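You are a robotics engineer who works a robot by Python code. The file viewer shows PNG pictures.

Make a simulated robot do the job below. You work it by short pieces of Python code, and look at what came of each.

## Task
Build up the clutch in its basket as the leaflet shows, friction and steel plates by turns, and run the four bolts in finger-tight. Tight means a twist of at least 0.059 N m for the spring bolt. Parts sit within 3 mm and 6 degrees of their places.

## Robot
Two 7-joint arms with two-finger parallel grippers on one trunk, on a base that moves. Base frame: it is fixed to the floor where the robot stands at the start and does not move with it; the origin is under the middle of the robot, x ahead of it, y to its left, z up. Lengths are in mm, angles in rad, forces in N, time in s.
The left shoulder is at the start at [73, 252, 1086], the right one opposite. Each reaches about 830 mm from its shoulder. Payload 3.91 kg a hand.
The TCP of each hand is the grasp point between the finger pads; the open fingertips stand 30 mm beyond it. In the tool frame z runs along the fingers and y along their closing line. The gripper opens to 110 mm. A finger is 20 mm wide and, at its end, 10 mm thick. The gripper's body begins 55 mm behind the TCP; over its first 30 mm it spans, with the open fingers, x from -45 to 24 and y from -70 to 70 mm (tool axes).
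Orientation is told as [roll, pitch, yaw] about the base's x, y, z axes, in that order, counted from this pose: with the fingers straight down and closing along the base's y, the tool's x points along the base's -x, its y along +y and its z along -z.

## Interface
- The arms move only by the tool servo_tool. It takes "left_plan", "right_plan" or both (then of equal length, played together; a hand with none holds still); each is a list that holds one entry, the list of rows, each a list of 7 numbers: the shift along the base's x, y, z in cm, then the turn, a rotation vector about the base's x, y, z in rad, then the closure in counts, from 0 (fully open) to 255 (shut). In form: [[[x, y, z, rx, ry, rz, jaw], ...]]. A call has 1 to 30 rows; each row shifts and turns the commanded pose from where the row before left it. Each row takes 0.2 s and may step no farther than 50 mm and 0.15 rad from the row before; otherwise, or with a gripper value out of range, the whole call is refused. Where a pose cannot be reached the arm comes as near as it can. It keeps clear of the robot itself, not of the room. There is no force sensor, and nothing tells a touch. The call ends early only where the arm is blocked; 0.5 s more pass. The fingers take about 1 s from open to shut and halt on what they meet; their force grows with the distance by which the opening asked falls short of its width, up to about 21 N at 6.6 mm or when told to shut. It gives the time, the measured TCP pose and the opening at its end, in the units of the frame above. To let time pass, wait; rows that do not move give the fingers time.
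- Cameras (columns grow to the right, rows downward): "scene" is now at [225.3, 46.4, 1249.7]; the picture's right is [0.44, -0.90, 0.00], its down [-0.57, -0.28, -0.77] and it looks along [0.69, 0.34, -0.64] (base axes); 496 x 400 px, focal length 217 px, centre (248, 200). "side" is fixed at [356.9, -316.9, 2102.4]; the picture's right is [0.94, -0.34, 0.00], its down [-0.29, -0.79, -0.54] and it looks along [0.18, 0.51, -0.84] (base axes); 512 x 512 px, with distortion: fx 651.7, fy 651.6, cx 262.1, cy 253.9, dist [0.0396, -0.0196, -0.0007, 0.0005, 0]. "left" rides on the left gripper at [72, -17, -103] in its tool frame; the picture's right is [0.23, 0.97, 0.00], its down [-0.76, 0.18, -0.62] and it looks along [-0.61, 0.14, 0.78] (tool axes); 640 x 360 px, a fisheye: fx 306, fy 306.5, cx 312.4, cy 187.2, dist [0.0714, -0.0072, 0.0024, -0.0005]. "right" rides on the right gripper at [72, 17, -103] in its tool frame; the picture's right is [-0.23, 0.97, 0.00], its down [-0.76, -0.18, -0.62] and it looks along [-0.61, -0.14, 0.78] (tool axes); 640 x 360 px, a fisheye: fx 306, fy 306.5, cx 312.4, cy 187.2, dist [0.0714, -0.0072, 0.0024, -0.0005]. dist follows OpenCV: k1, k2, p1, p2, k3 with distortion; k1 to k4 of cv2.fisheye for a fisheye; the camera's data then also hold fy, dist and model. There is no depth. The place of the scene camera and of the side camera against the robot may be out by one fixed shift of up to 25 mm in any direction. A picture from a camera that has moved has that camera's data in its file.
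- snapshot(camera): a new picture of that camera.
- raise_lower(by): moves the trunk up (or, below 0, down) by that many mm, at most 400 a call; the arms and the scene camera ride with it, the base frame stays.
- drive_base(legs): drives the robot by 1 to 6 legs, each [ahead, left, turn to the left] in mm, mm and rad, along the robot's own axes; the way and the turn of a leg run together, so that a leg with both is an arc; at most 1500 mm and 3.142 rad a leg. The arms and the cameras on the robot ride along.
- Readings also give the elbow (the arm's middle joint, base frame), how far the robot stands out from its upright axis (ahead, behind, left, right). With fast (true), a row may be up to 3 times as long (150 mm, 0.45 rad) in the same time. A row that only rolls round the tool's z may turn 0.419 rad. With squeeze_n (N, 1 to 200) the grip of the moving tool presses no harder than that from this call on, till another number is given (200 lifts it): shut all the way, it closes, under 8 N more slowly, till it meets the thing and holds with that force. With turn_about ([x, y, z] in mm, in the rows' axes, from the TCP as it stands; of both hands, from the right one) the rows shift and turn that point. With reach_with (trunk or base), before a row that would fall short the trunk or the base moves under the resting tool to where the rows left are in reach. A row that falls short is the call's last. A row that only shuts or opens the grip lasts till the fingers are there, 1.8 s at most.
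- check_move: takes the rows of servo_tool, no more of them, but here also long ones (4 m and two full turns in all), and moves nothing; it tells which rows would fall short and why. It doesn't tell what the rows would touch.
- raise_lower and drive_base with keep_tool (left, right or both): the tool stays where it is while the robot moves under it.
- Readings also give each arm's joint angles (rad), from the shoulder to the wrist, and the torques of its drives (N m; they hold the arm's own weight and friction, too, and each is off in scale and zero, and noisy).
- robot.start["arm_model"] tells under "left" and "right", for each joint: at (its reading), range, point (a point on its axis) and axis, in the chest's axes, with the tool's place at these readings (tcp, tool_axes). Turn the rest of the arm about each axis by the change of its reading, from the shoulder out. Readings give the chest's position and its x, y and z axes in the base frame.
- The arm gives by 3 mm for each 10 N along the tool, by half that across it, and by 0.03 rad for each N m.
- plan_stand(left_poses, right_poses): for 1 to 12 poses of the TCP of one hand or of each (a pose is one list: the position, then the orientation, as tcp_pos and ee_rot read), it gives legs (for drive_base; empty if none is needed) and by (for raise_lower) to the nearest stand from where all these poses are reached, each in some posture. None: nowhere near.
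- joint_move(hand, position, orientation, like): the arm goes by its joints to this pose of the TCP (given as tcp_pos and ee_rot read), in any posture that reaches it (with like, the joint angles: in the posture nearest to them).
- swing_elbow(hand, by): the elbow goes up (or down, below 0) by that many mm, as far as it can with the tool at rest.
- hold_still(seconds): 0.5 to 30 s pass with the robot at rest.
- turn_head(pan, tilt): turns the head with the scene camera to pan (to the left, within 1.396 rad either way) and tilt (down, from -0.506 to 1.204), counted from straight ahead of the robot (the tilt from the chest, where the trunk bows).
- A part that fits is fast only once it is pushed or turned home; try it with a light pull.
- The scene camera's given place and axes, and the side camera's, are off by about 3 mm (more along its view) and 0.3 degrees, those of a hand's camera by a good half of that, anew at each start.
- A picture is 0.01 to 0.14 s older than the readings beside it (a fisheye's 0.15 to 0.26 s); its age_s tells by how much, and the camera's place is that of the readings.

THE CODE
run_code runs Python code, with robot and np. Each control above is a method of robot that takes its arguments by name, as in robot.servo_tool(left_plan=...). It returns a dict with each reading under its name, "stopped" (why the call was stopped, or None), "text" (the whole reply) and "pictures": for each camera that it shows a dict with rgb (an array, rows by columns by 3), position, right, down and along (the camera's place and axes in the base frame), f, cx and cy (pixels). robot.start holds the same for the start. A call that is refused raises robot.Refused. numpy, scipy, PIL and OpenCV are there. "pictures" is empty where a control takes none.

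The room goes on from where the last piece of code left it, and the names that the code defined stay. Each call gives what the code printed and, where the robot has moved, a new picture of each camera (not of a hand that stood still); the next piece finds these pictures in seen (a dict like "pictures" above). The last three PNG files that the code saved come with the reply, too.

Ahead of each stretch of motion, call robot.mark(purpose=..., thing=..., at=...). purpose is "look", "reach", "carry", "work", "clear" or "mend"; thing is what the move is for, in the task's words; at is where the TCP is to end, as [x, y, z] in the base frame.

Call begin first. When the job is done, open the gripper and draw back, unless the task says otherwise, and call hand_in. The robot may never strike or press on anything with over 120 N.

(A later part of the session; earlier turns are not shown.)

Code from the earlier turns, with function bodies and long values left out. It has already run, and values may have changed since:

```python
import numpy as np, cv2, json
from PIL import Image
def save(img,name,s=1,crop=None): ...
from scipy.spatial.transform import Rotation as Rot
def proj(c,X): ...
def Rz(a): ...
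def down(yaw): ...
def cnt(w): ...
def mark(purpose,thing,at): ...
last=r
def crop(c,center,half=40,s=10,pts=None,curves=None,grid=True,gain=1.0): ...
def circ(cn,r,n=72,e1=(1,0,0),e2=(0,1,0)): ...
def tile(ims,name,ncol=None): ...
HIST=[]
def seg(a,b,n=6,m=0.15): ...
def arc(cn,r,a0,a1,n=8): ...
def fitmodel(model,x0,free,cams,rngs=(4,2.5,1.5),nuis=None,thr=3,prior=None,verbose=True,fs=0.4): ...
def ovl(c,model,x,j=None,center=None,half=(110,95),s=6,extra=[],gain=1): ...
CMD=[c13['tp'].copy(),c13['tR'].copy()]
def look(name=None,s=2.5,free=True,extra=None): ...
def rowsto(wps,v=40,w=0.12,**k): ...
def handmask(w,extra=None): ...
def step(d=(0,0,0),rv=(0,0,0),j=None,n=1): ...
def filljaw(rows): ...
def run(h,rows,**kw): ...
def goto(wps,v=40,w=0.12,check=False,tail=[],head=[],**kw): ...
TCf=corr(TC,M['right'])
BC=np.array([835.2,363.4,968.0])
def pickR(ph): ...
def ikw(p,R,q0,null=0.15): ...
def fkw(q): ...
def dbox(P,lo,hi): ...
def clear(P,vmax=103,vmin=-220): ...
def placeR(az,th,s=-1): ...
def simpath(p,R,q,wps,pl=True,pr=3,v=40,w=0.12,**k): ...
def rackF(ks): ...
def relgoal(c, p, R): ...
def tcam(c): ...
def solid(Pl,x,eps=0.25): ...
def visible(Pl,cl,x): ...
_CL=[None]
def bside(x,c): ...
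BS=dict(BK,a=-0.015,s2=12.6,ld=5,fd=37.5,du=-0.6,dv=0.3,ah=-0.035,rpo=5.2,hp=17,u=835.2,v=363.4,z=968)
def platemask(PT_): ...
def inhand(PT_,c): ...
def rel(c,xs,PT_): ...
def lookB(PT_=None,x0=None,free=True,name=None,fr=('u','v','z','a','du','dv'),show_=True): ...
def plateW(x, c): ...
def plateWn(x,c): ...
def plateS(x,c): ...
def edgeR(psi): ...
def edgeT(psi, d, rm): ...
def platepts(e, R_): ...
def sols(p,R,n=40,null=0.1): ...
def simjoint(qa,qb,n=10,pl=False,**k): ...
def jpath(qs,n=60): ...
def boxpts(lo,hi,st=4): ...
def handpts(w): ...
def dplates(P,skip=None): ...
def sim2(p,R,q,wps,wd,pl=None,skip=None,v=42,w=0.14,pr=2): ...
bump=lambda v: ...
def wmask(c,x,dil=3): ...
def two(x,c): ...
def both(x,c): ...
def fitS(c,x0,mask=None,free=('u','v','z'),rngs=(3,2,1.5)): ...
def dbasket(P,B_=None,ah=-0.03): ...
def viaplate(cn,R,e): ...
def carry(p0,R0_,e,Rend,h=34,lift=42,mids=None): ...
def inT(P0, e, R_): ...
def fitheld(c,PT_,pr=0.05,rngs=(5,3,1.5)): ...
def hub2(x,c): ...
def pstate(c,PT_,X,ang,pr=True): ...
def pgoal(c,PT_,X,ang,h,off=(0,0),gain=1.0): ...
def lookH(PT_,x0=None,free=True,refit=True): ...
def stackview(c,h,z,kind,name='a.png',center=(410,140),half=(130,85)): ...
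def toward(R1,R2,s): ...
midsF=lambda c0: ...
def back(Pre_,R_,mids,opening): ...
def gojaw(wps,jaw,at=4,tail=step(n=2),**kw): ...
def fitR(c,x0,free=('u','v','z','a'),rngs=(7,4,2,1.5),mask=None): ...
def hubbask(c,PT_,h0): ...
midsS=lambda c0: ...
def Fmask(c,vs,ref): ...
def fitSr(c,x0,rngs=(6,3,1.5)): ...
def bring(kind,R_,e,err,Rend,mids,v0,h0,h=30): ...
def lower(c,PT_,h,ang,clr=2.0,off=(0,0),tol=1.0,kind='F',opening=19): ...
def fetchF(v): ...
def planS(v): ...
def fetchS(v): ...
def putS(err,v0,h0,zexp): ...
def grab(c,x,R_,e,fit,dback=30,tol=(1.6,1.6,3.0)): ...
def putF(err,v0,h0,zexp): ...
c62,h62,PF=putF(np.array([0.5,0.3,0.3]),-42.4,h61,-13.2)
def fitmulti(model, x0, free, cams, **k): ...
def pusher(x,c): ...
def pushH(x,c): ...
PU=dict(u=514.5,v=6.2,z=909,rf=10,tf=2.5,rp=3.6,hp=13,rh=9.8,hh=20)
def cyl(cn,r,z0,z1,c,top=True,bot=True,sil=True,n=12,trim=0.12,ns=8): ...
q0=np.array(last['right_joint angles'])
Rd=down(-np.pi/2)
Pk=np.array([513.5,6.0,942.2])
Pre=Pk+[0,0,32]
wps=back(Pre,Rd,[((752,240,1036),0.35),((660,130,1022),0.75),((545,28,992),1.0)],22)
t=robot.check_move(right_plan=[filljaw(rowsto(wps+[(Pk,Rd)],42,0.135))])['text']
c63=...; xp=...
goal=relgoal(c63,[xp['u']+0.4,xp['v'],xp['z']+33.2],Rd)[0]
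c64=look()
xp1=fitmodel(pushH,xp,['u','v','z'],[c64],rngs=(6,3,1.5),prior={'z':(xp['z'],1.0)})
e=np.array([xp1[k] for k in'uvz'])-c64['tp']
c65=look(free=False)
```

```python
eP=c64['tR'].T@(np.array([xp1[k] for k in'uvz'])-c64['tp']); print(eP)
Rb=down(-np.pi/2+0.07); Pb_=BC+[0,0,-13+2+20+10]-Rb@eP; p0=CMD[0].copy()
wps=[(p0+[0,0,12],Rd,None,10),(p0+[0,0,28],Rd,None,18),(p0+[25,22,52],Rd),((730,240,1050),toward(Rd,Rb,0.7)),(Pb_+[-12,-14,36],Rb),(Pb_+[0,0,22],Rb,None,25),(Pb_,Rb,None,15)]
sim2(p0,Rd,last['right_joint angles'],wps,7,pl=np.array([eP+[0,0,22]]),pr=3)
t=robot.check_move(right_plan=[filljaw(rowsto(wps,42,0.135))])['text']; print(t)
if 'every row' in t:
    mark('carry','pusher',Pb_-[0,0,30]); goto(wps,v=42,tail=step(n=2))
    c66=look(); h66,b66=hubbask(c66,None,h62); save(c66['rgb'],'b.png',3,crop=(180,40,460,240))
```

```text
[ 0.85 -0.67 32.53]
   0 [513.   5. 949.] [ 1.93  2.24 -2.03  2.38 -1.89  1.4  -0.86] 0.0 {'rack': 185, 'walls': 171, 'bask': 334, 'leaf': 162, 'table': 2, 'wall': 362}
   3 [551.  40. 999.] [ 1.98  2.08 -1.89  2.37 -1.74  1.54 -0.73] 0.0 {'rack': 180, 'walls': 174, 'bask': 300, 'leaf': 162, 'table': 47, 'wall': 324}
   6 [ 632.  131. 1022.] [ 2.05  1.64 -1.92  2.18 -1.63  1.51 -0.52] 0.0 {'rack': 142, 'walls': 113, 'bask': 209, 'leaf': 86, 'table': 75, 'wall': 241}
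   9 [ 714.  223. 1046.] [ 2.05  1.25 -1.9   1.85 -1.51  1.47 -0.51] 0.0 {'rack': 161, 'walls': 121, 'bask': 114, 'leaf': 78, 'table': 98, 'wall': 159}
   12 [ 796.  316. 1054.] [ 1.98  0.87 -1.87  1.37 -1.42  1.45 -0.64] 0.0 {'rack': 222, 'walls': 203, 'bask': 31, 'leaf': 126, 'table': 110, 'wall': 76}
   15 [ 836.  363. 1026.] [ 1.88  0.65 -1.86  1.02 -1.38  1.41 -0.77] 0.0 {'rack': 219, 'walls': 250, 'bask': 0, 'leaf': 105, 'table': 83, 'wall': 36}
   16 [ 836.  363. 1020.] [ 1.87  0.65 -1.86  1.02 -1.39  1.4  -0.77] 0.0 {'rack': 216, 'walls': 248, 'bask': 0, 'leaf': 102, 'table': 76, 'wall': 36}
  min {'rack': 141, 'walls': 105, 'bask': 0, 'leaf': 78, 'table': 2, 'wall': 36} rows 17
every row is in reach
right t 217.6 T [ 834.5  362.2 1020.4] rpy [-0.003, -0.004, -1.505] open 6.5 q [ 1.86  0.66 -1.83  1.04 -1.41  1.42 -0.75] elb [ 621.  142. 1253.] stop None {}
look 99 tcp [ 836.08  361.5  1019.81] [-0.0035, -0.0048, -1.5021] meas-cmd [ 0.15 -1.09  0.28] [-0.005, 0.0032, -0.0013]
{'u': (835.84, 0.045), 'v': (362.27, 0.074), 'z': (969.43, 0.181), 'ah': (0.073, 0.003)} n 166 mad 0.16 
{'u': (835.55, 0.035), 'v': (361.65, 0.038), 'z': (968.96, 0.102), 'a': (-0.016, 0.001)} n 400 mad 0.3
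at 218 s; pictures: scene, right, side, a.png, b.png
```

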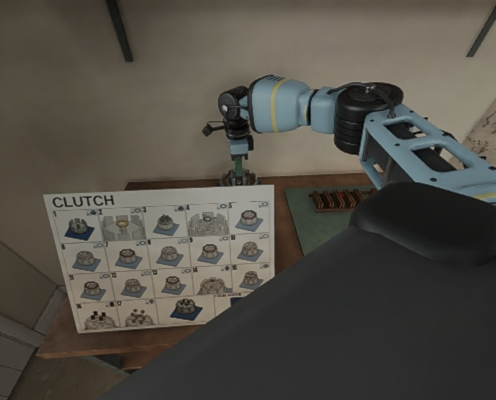

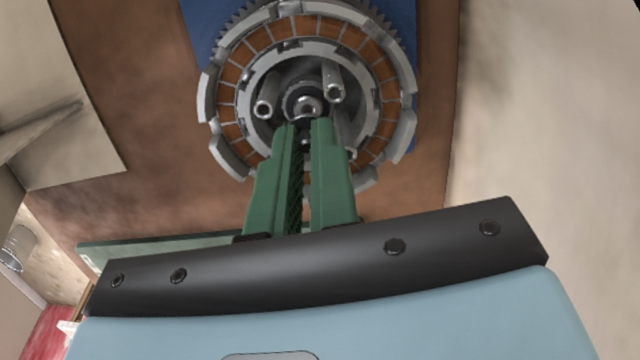

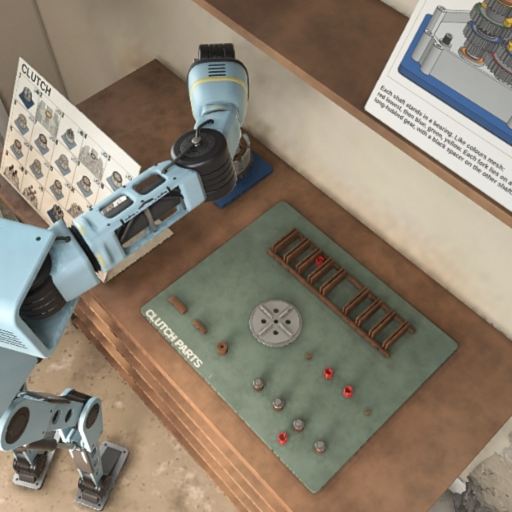

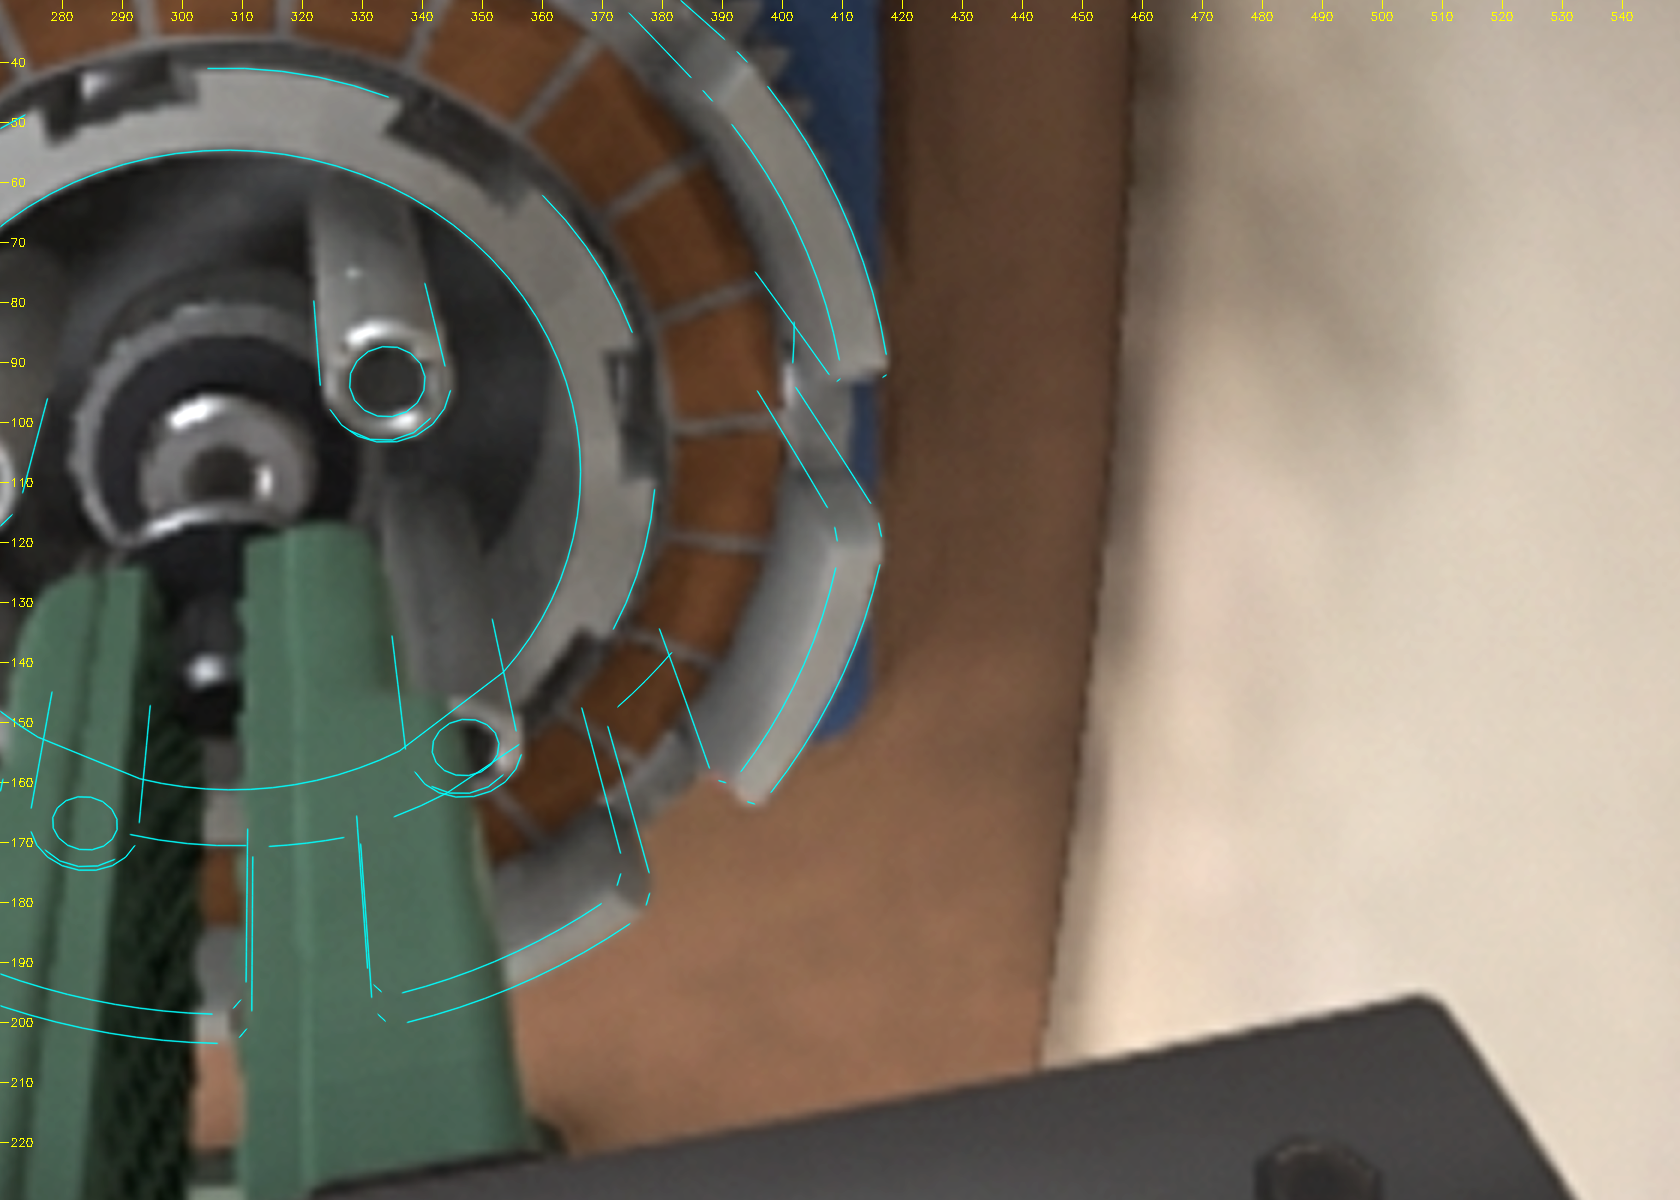

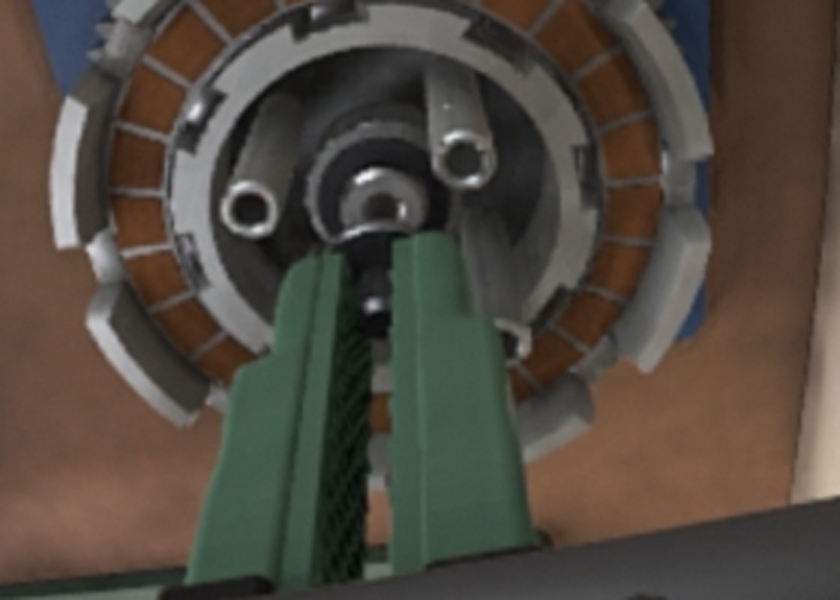

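```python
def shaft(x,c):
    cn=np.array([x['u'],x['v'],x['z']]); return [circ(cn,x['rb'],24),circ(cn-[0,0,0.7],x['rs'],40)]
cc=dict(c66); m=handmask(6.5); cv2.fillConvexPoly(m,cv2.convexHull(proj(TCf,circ(eP+[0,0,1],11.6)).round().astype(np.int32)),1); cc['mask']=m
zs=0.5*(h66['z']+b66['z'])-13
xs_=fitmodel(shaft,dict(u=b66['u'],v=b66['v'],z=zs,rb=3.5,rs=8.1),['u','v','rb','rs'],[cc],rngs=(3,2,1.5),thr=2)
pc=c66['tp']+c66['tR']@eP; tip=c66['tp']+c66['tR']@(eP+[0,0,20]); print('flange',pc.round(2),'tip',tip.round(2),'shaft z',zs)
ex=[circ(tip,3.0),circ(pc,10.8),circ(pc-[0,0,2],10.8),circ(pc+[0,0,12.3],3.7)]
Image.fromarray(ovl(c66,shaft,xs_,center=(306,122),half=(38,38),s=16,extra=ex,gain=1.5)).save('a.png')
```

```text
{'u': (835.09, 0.1), 'v': (361.95, 0.146), 'rb': (3.45, 0.121), 'rs': (8.27, 0.125)} n 43 mad 0.2 
flange [835.25 362.15 987.28] tip [835.19 362.04 967.28] shaft z 956.1937724394427
at 218 s; pictures: a.png
```

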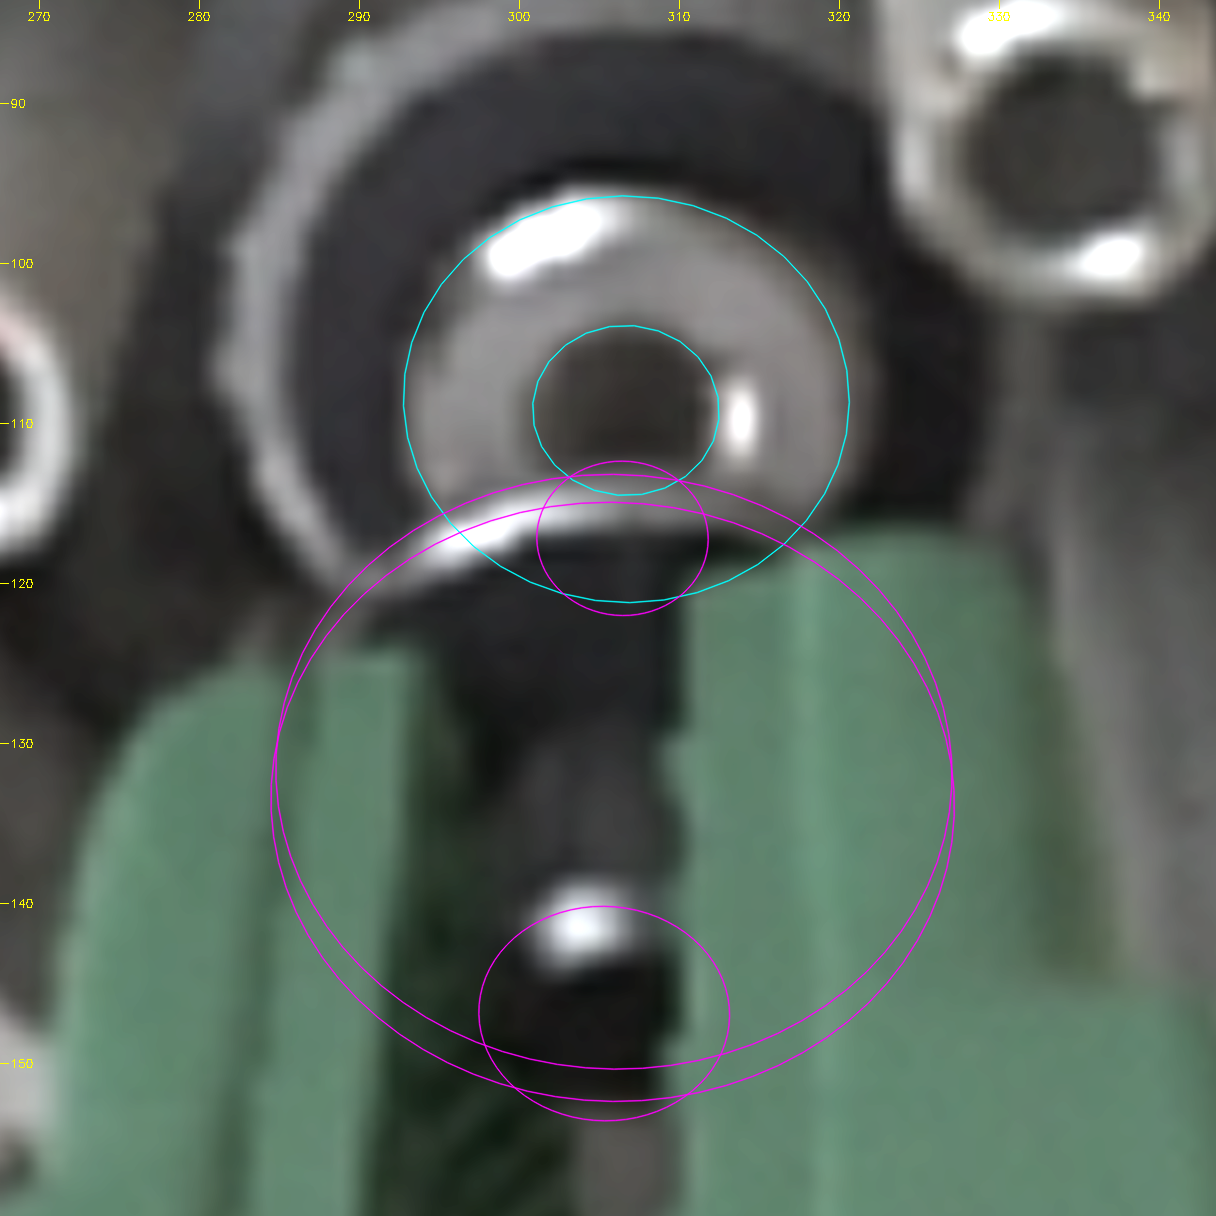

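```python
SH=np.array([xs_['u']-b66['u'],xs_['v']-b66['v']]); SH=0.5*SH; print(SH)
r=run('right',step([-0.1,-0.1,-12],n=3)+step(n=2))
def pstat(free=True):
    c=look(free=free); m=c['mask']; cv2.fillConvexPoly(m,cv2.convexHull(proj(TCf,circ(eP+[0,0,1],11.6)).round().astype(np.int32)),1)
    h=fitmodel(hub2,dict(h66),['u','v','z','ah'],[c],rngs=(6,3,1.5),thr=2); b=fitmodel(bside,dict(BS,u=h['u'],v=h['v'],z=h['z'],ah=h['ah'],du=0,dv=0),['u','v','z','a'],[c],rngs=(2.5,1.5),thr=2)
    S=np.array([b['u']+SH[0],b['v']+SH[1],0.5*(h['z']+b['z'])-13]); pc=c['tp']+c['tR']@eP; tip=c['tp']+c['tR']@(eP+[0,0,18])
    print('flange top - shaft top',(pc-S).round(2),'tip',(tip-S).round(2),'torques',last['right_joint torques'])
    Image.fromarray(crop(c,(306,122),(70,60),9,gain=1.5,curves=[circ(S,8.2),circ(pc,10.8)])).save('a.png'); return c,pc-S,tip-S
c67,dp,dt=pstat()
```

```text
[-0.23  0.15]
right t 218.7 T [ 834.6  362.4 1007. ] rpy [-0.005, -0.004, -1.503] open 6.5 q [ 1.85  0.66 -1.86  1.03 -1.4   1.39 -0.76] elb [ 620.  148. 1251.] stop None {}
look 100 tcp [ 835.19  361.35 1005.55] [-0.0042, -0.004, -1.5043] meas-cmd [-0.68 -0.87 -2.04] [-0.0032, 0.0033, -0.0032]
{'u': (835.24, 0.046), 'v': (361.87, 0.071), 'z': (968.43, 0.17), 'ah': (0.067, 0.003)} n 155 mad 0.16 
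{'u': (834.93, 0.03), 'v': (361.26, 0.035), 'z': (967.95, 0.089), 'a': (-0.018, 0.001)} n 413 mad 0.29 
flange top - shaft top [-0.36  0.62 17.83] tip [-0.43  0.54 -0.17] torques [20.46, -0.78, 7.34, -1.17, 0.04, -0.22, 0.02]
at 219 s; pictures: scene, right, side, a.png
```

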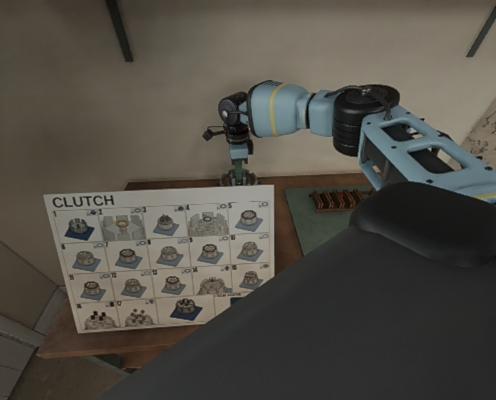

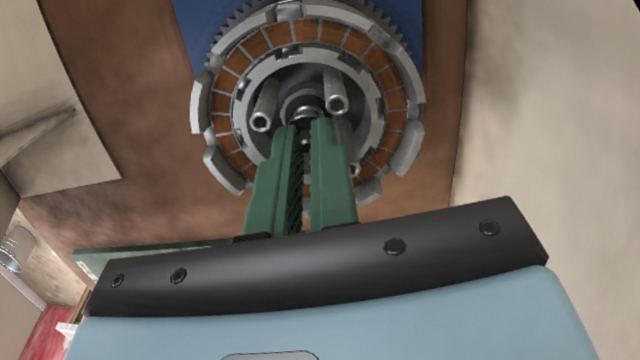

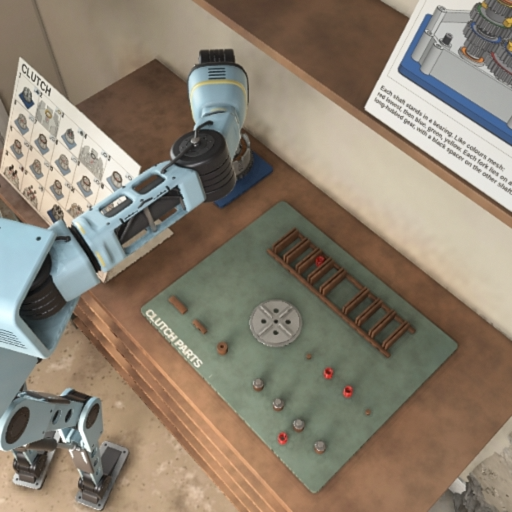

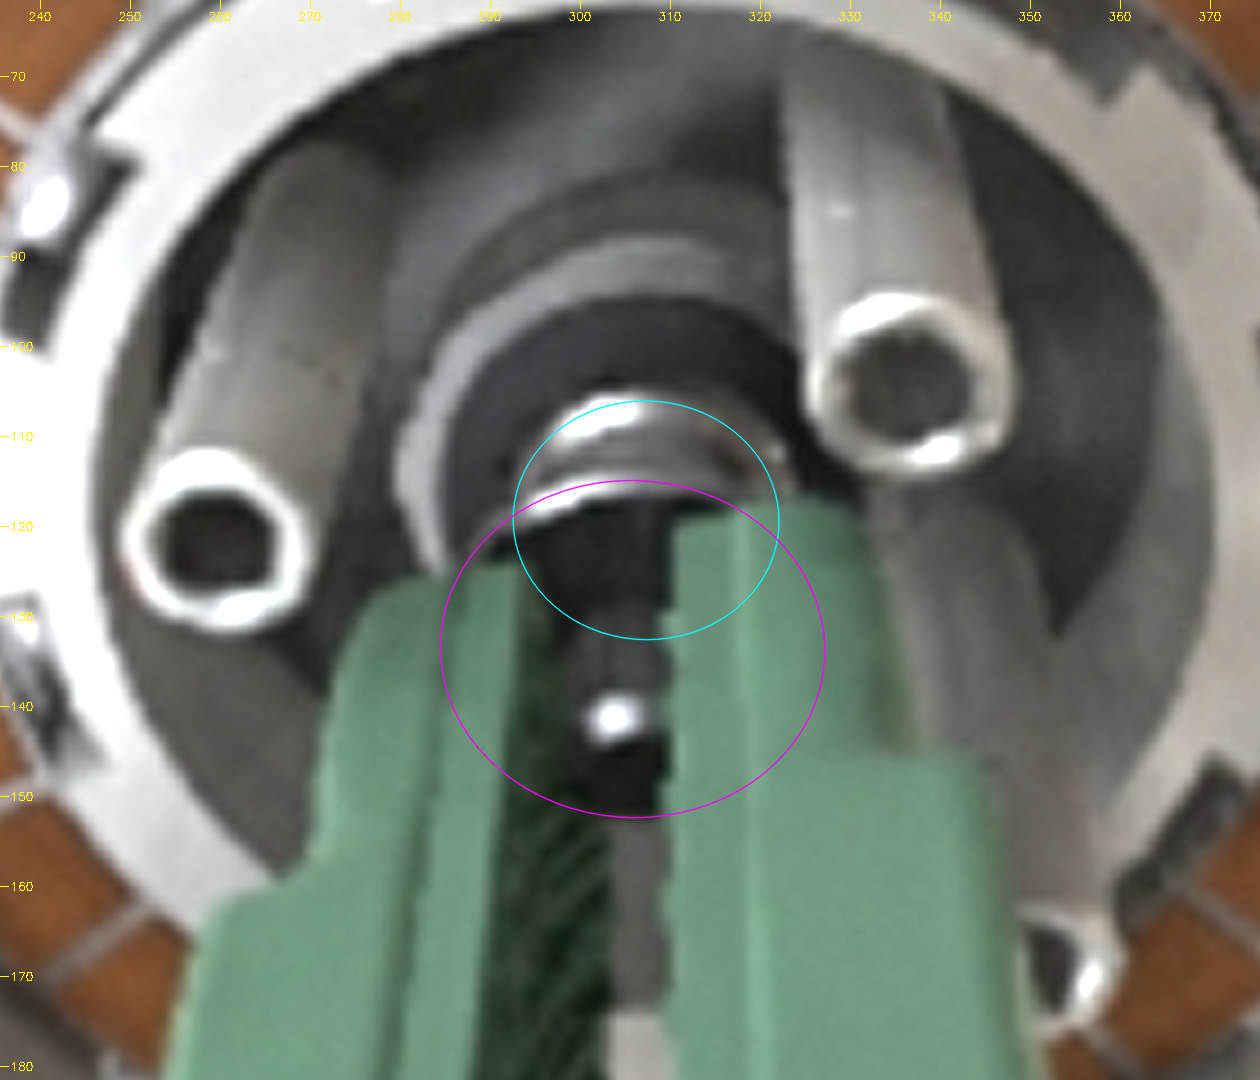

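```python
r=run('right',step([0.5,-0.3,-1])+step([0,0,-7],n=3)+step(n=2))
c68,dp,dt=pstat(False)
```

```text
right t 220.0 T [ 835.6  362.6 1001.6] rpy [-0.005, -0.004, -1.503] open 6.5 q [ 1.84  0.65 -1.86  1.02 -1.4   1.38 -0.76] elb [ 619.  149. 1247.] stop None {}
look 101 tcp [ 835.81  361.87 1000.05] [-0.0049, -0.0038, -1.5024] meas-cmd [-0.39  0.16  0.97] [-0.0025, 0.0033, -0.0007]
{'u': (835.25, 0.045), 'v': (362.61, 0.071), 'z': (968.7, 0.168), 'ah': (0.073, 0.003)} n 155 mad 0.2 
{'u': (834.94, 0.03), 'v': (362.03, 0.033), 'z': (968.39, 0.085), 'a': (-0.015, 0.001)} n 408 mad 0.3 
flange top - shaft top [ 0.22  0.36 11.98] tip [ 0.14  0.29 -6.02] torques [20.82, -0.95, 7.12, -1.41, 0.05, -0.02, 0.01]
at 220 s; pictures: scene, right, side, a.png
```

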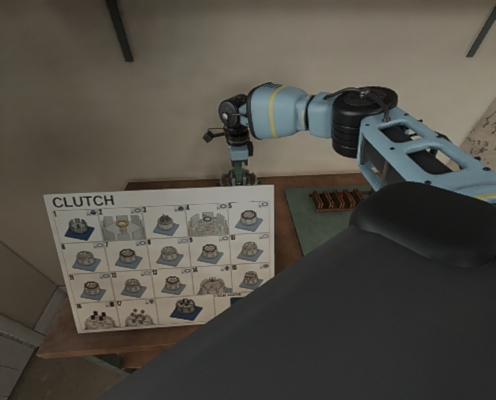

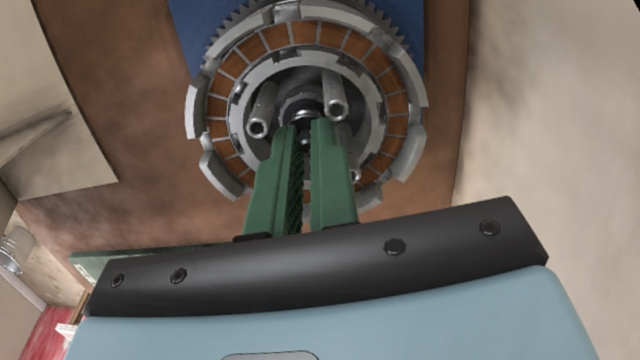

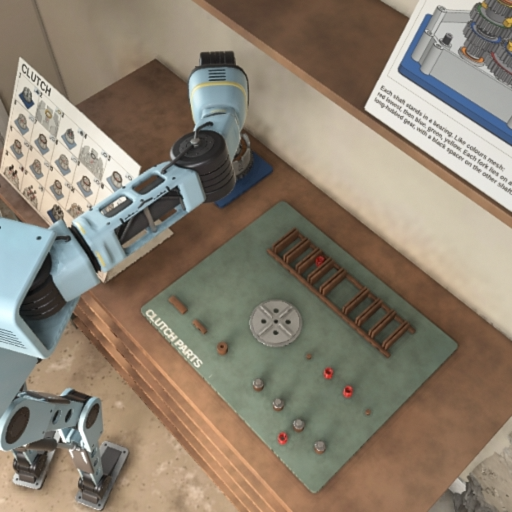

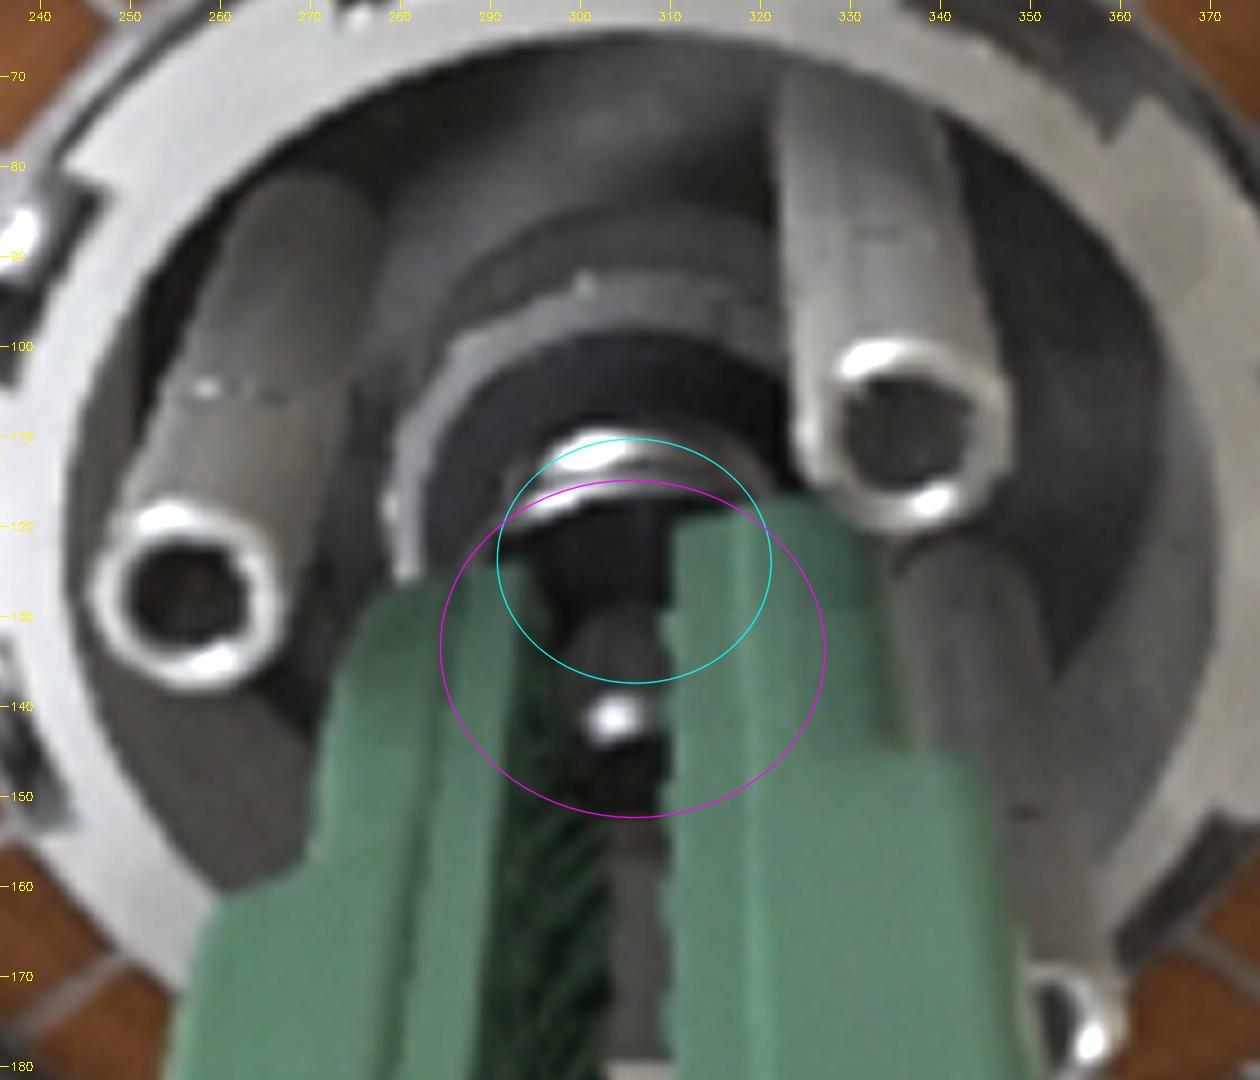

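```python
r=run('right',step([-0.1,-0.2,-10.5],n=4)+step(n=2))
c69,dp,dt=pstat(False)
```

```text
right t 221.3 T [834.1 362.4 993.3] rpy [-0.003, -0.004, -1.505] open 6.5 q [ 1.83  0.65 -1.86  1.02 -1.4   1.36 -0.76] elb [ 621.  147. 1240.] stop None {}
look 102 tcp [837.48 361.83 991.3 ] [-0.003, -0.0021, -1.5031] meas-cmd [1.38 0.32 2.71] [-0.0007, 0.0016, -0.0014]
{'u': (837.06, 0.041), 'v': (362.61, 0.065), 'z': (967.78, 0.144), 'ah': (0.064, 0.004)} n 148 mad 0.16 
{'u': (836.71, 0.028), 'v': (362.01, 0.031), 'z': (967.42, 0.083), 'a': (-0.017, 0.001)} n 394 mad 0.26 
flange top - shaft top [0.18 0.4  4.17] tip [  0.12   0.36 -13.83] torques [18.42, -1.43, 6.39, -1.03, 0.15, -0.13, 0.02]
at 221 s; pictures: scene, right, side, a.png
```

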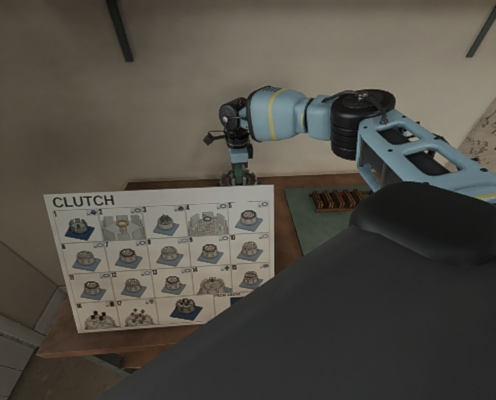

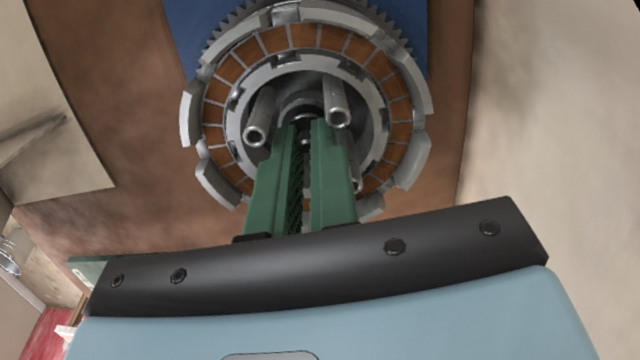

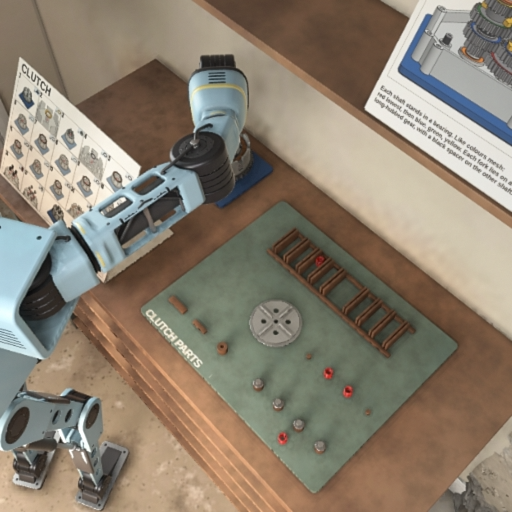

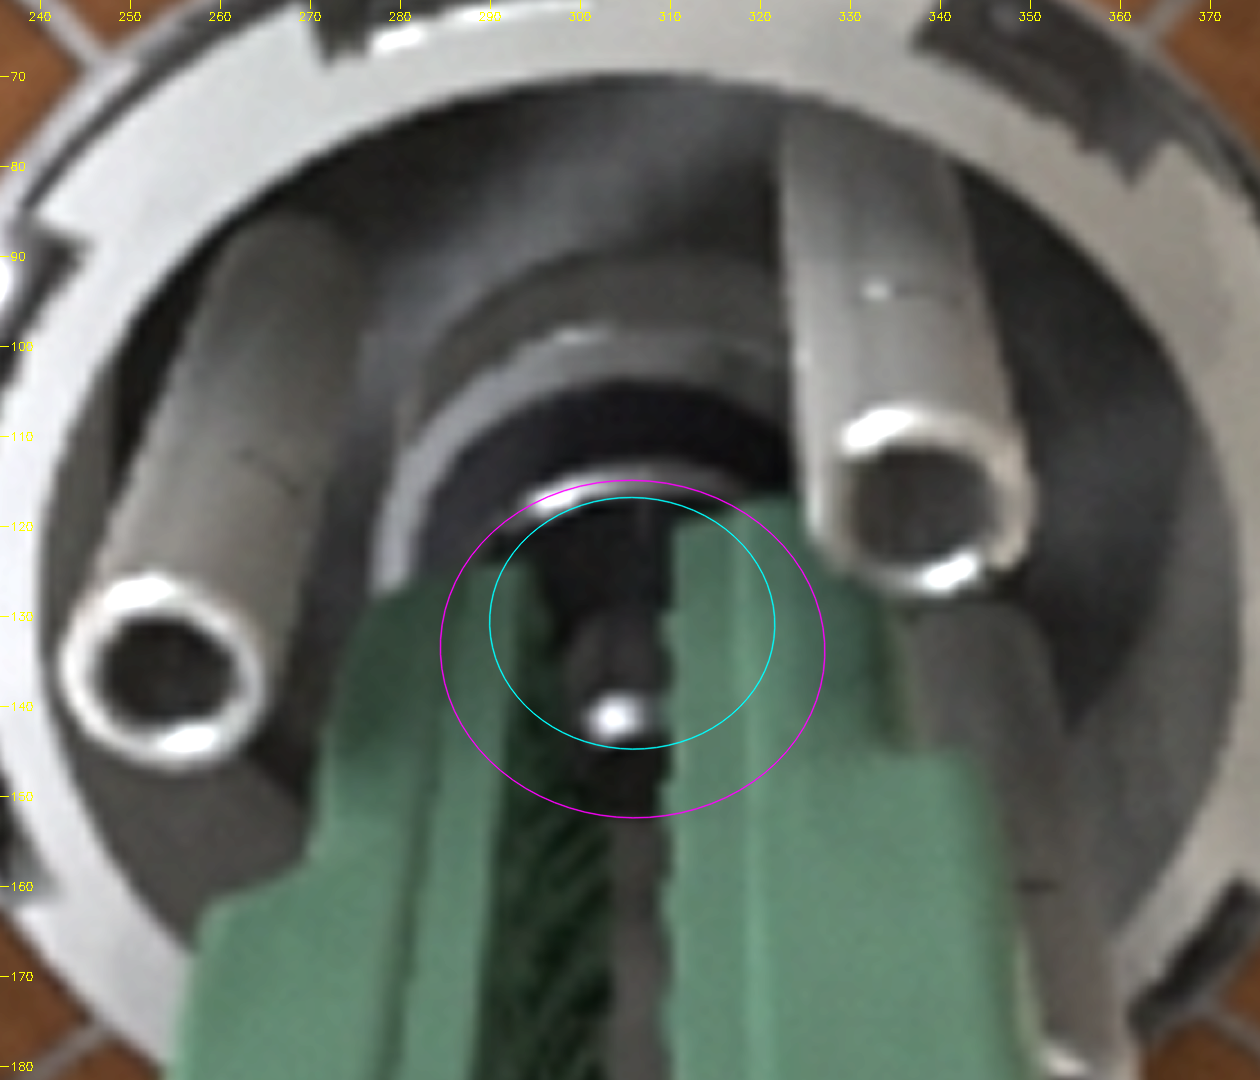

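```python
PPc=np.array([634.5,-23.5,895.]); ims=[]
for i in(92,90,40,97):
    c=HIST[i]; q=proj(c,PPc[None])[0]; ims.append(crop(c,q,(95,75),5,gain=1.1))
tile(ims,'a.png',2)
```

```text
at 221 s; pictures: a.png
```

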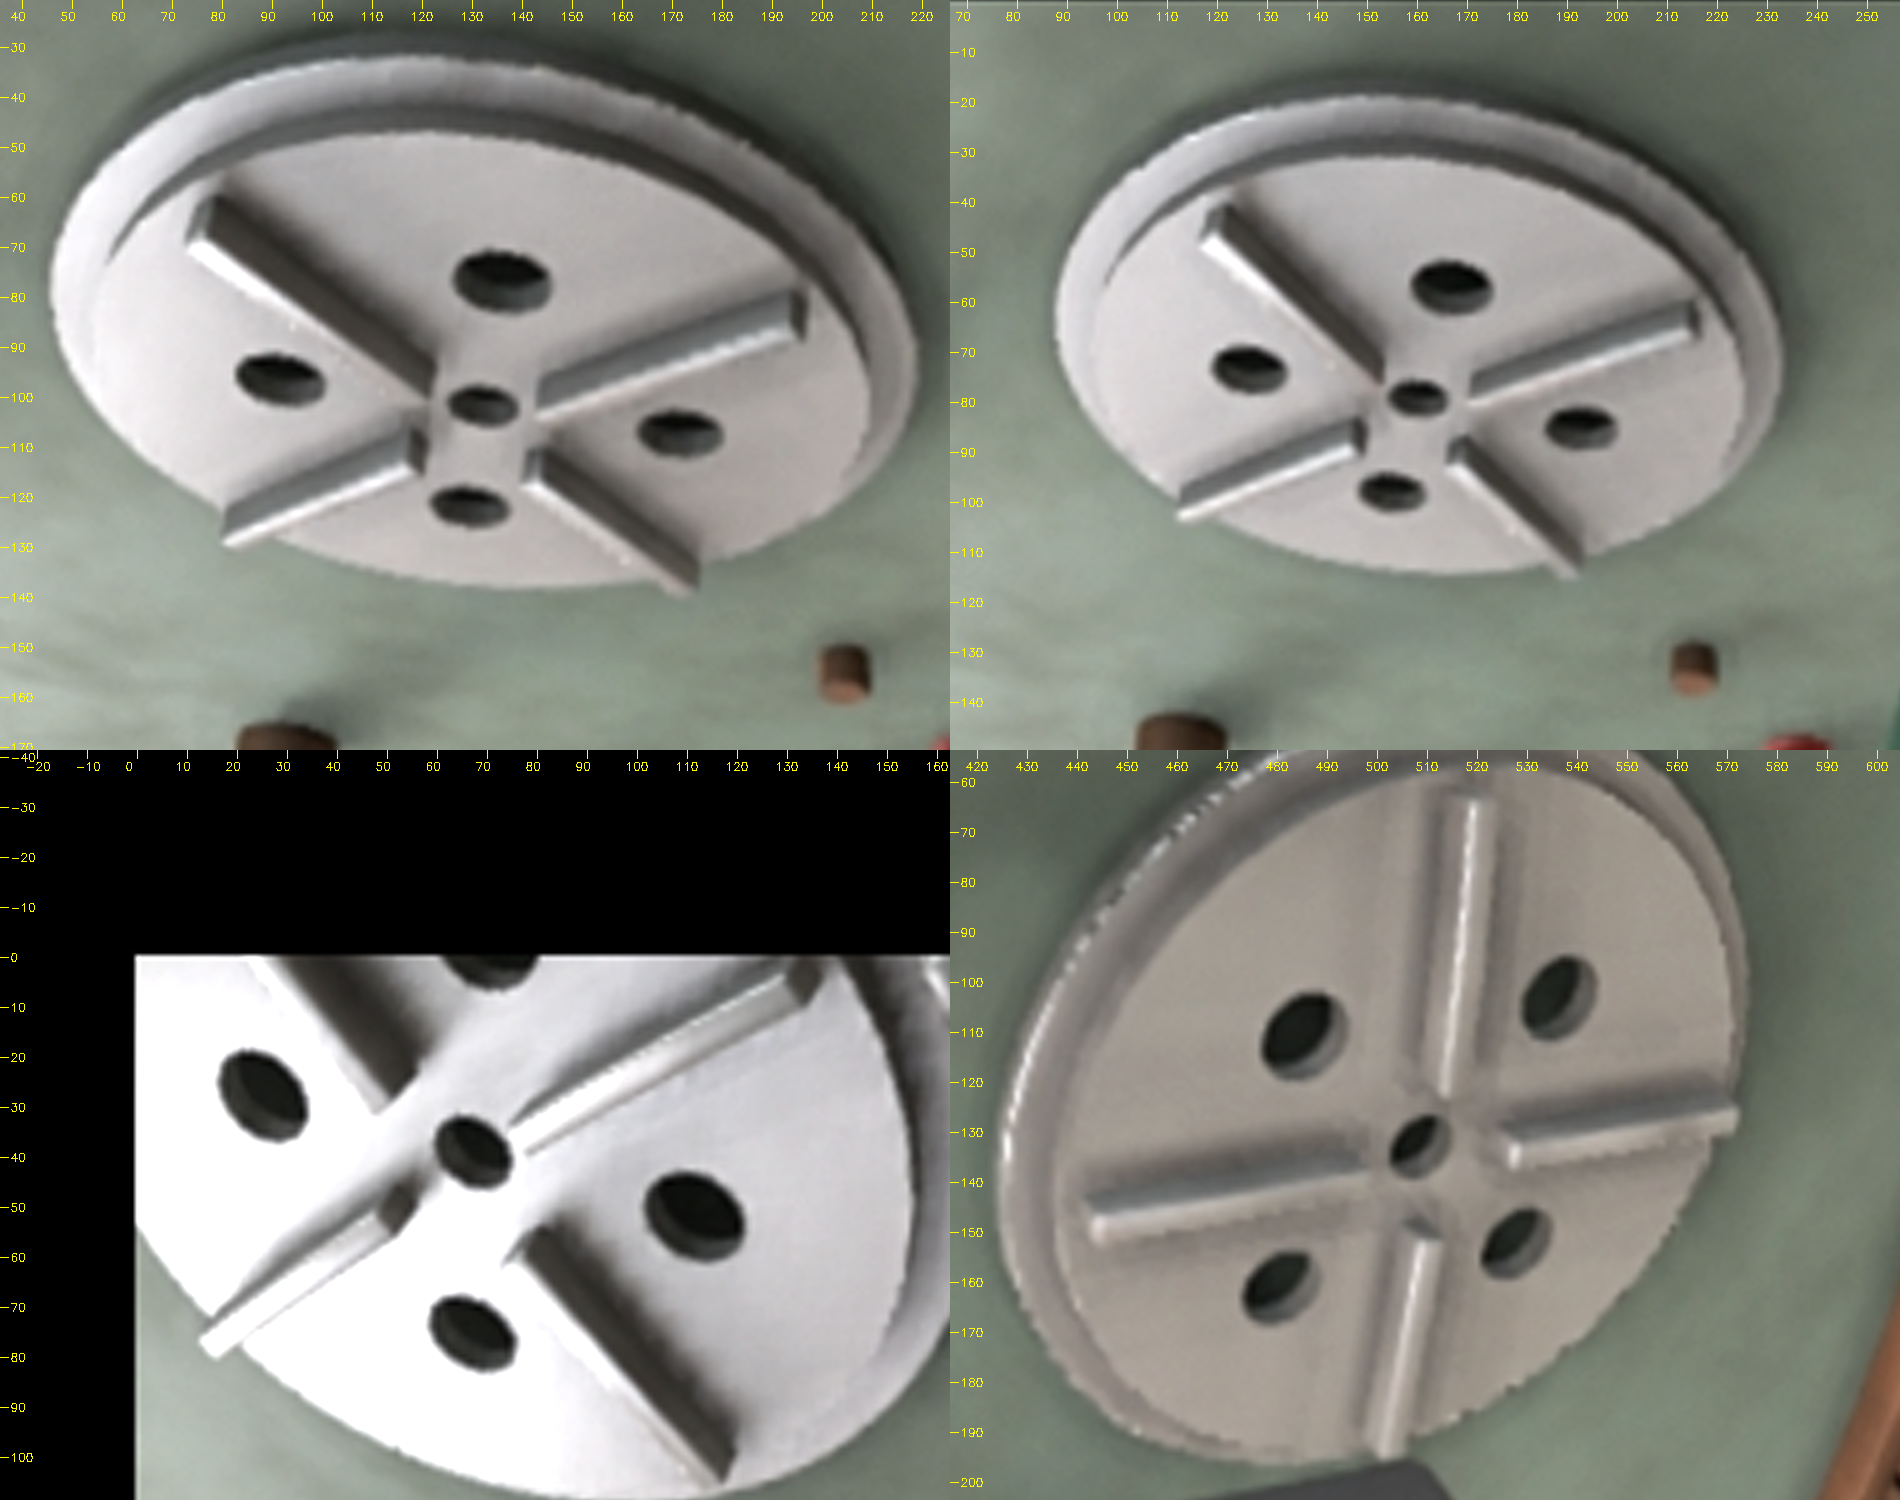

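```python
def press(x,c):
    if c is not None: _CL[0]=c['position']
    R=x.get('R',np.eye(3))@Rot.from_rotvec([x.get('tx',0),x.get('ty',0),0]).as_matrix()@Rz(x['a']); cn=np.array([x['u'],x['v'],x['z']]); cl=R.T@(_CL[0]-cn); L=[]
    L.append(circ((0,0,0),x['rc'],16))
    for k in range(4):
        a=np.pi/4+k*np.pi/2; L.append(circ((25*np.cos(a),25*np.sin(a),0),x['rh'],20))
        e=np.array([np.cos(k*np.pi/2),np.sin(k*np.pi/2),0]); t=np.array([-e[1],e[0],0]); Z=np.array([0,0,1.]); s=np.sign(cl@t)
        for sd,h in((s,0),(s,x['hr']),(-s,x['hr'])): L.append(seg(e*x['r1']+sd*t*x['w']/2+h*Z,e*x['r2']+sd*t*x['w']/2+h*Z,10,0.1))
        for r in(x['r1'],x['r2']):
            L.append(seg(e*r-t*x['w']/2+x['hr']*Z,e*r+t*x['w']/2+x['hr']*Z,3,0.3)); L.append(seg(e*r+s*t*x['w']/2,e*r+s*t*x['w']/2+x['hr']*Z,3,0.3))
    an=np.arctan2(cl[1],cl[0]); L.append(circ((0,0,0),x['rd'],80)); L.append(arc((0,0,-x['hd']),x['rd'],an-0.9,an+0.9,20)); L.append(arc((0,0,-x['hd']),x['ro'],an-1.6,an+1.6,40)); L.append(arc((0,0,-x['hb']),x['ro'],an-0.9,an+0.9,20))
    return [cn+l@R.T for l in L]
PP=dict(u=634.5,v=-23.5,z=897,a=0,rc=4.7,rh=6.0,r1=9,r2=45,w=3.2,hr=5,rd=48,hd=4,ro=54,hb=8)
cm=[HIST[i] for i in(92,90,40,97)]; pre=[]
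def holes(x,c): return press(x,c)[0:1]+[press(x,c)[1+8*k] for k in range(4)]
for c in cm:
    x=fitmodel(holes,PP,['u','v','z','a'],[c],rngs=(7,4,2),thr=6,prior={'z':(897,3)}); pre.append(dict(c,position=c['position']-np.array([x[k]-PP[k] for k in'uvz'])*0.9))
xq=fitmulti(press,PP,['u','v','z','a','rc','rh','r1','r2','w','hr','rd','hd','ro','hb'],pre,rngs=(3,2,1.5),nuis=2,thr=3)
tile([ovl(c,press,xq,j=j,half=(95,75),s=5,gain=1.1) for j,c in enumerate(pre)],'a.png',2)
```

```text
{'u': (630.73, 0.437), 'v': (-28.82, 0.439), 'z': (894.74, 0.412), 'a': (-0.001, 0.006)} n 101 mad 0.44 
{'u': (629.2, 0.506), 'v': (-28.66, 0.609), 'z': (893.77, 0.629), 'a': (0.004, 0.006)} n 101 mad 0.44 
{'u': (630.63, 0.425), 'v': (-25.96, 0.159), 'z': (894.12, 0.445), 'a': (-0.002, 0.005)} n 88 mad 0.5 
{'u': (634.57, 0.328), 'v': (-26.63, 0.328), 'z': (894.17, 0.483), 'a': (-0.001, 0.005)} n 101 mad 0.42 
{'u': (635.5, 1.012), 'v': (-21.84, 1.018), 'z': (898.95, 1.036), 'a': (-0.001, 0.001), 'rc': (4.38, 0.059), 'rh': (5.47, 0.029), 'r1': (10.26, 0.074), 'r2': (45.74, 0.103), 'w': (3.531, 0.065), 'hr': (5.64, 0.056), 'rd': (48.0, 0.083), 'hd': (4.3, 0.084), 'ro': (54.06, 0.096), 'hb': (4.38, 0.125)} n 1436 mad 0.2 [[-0.7, -0.1, 0.6], [-1.1, -1.1, -0.5], [-0.9, 1.3, 0.1], [2.7, -0.0, -0.1]]
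at 221 s; pictures: a.png
```

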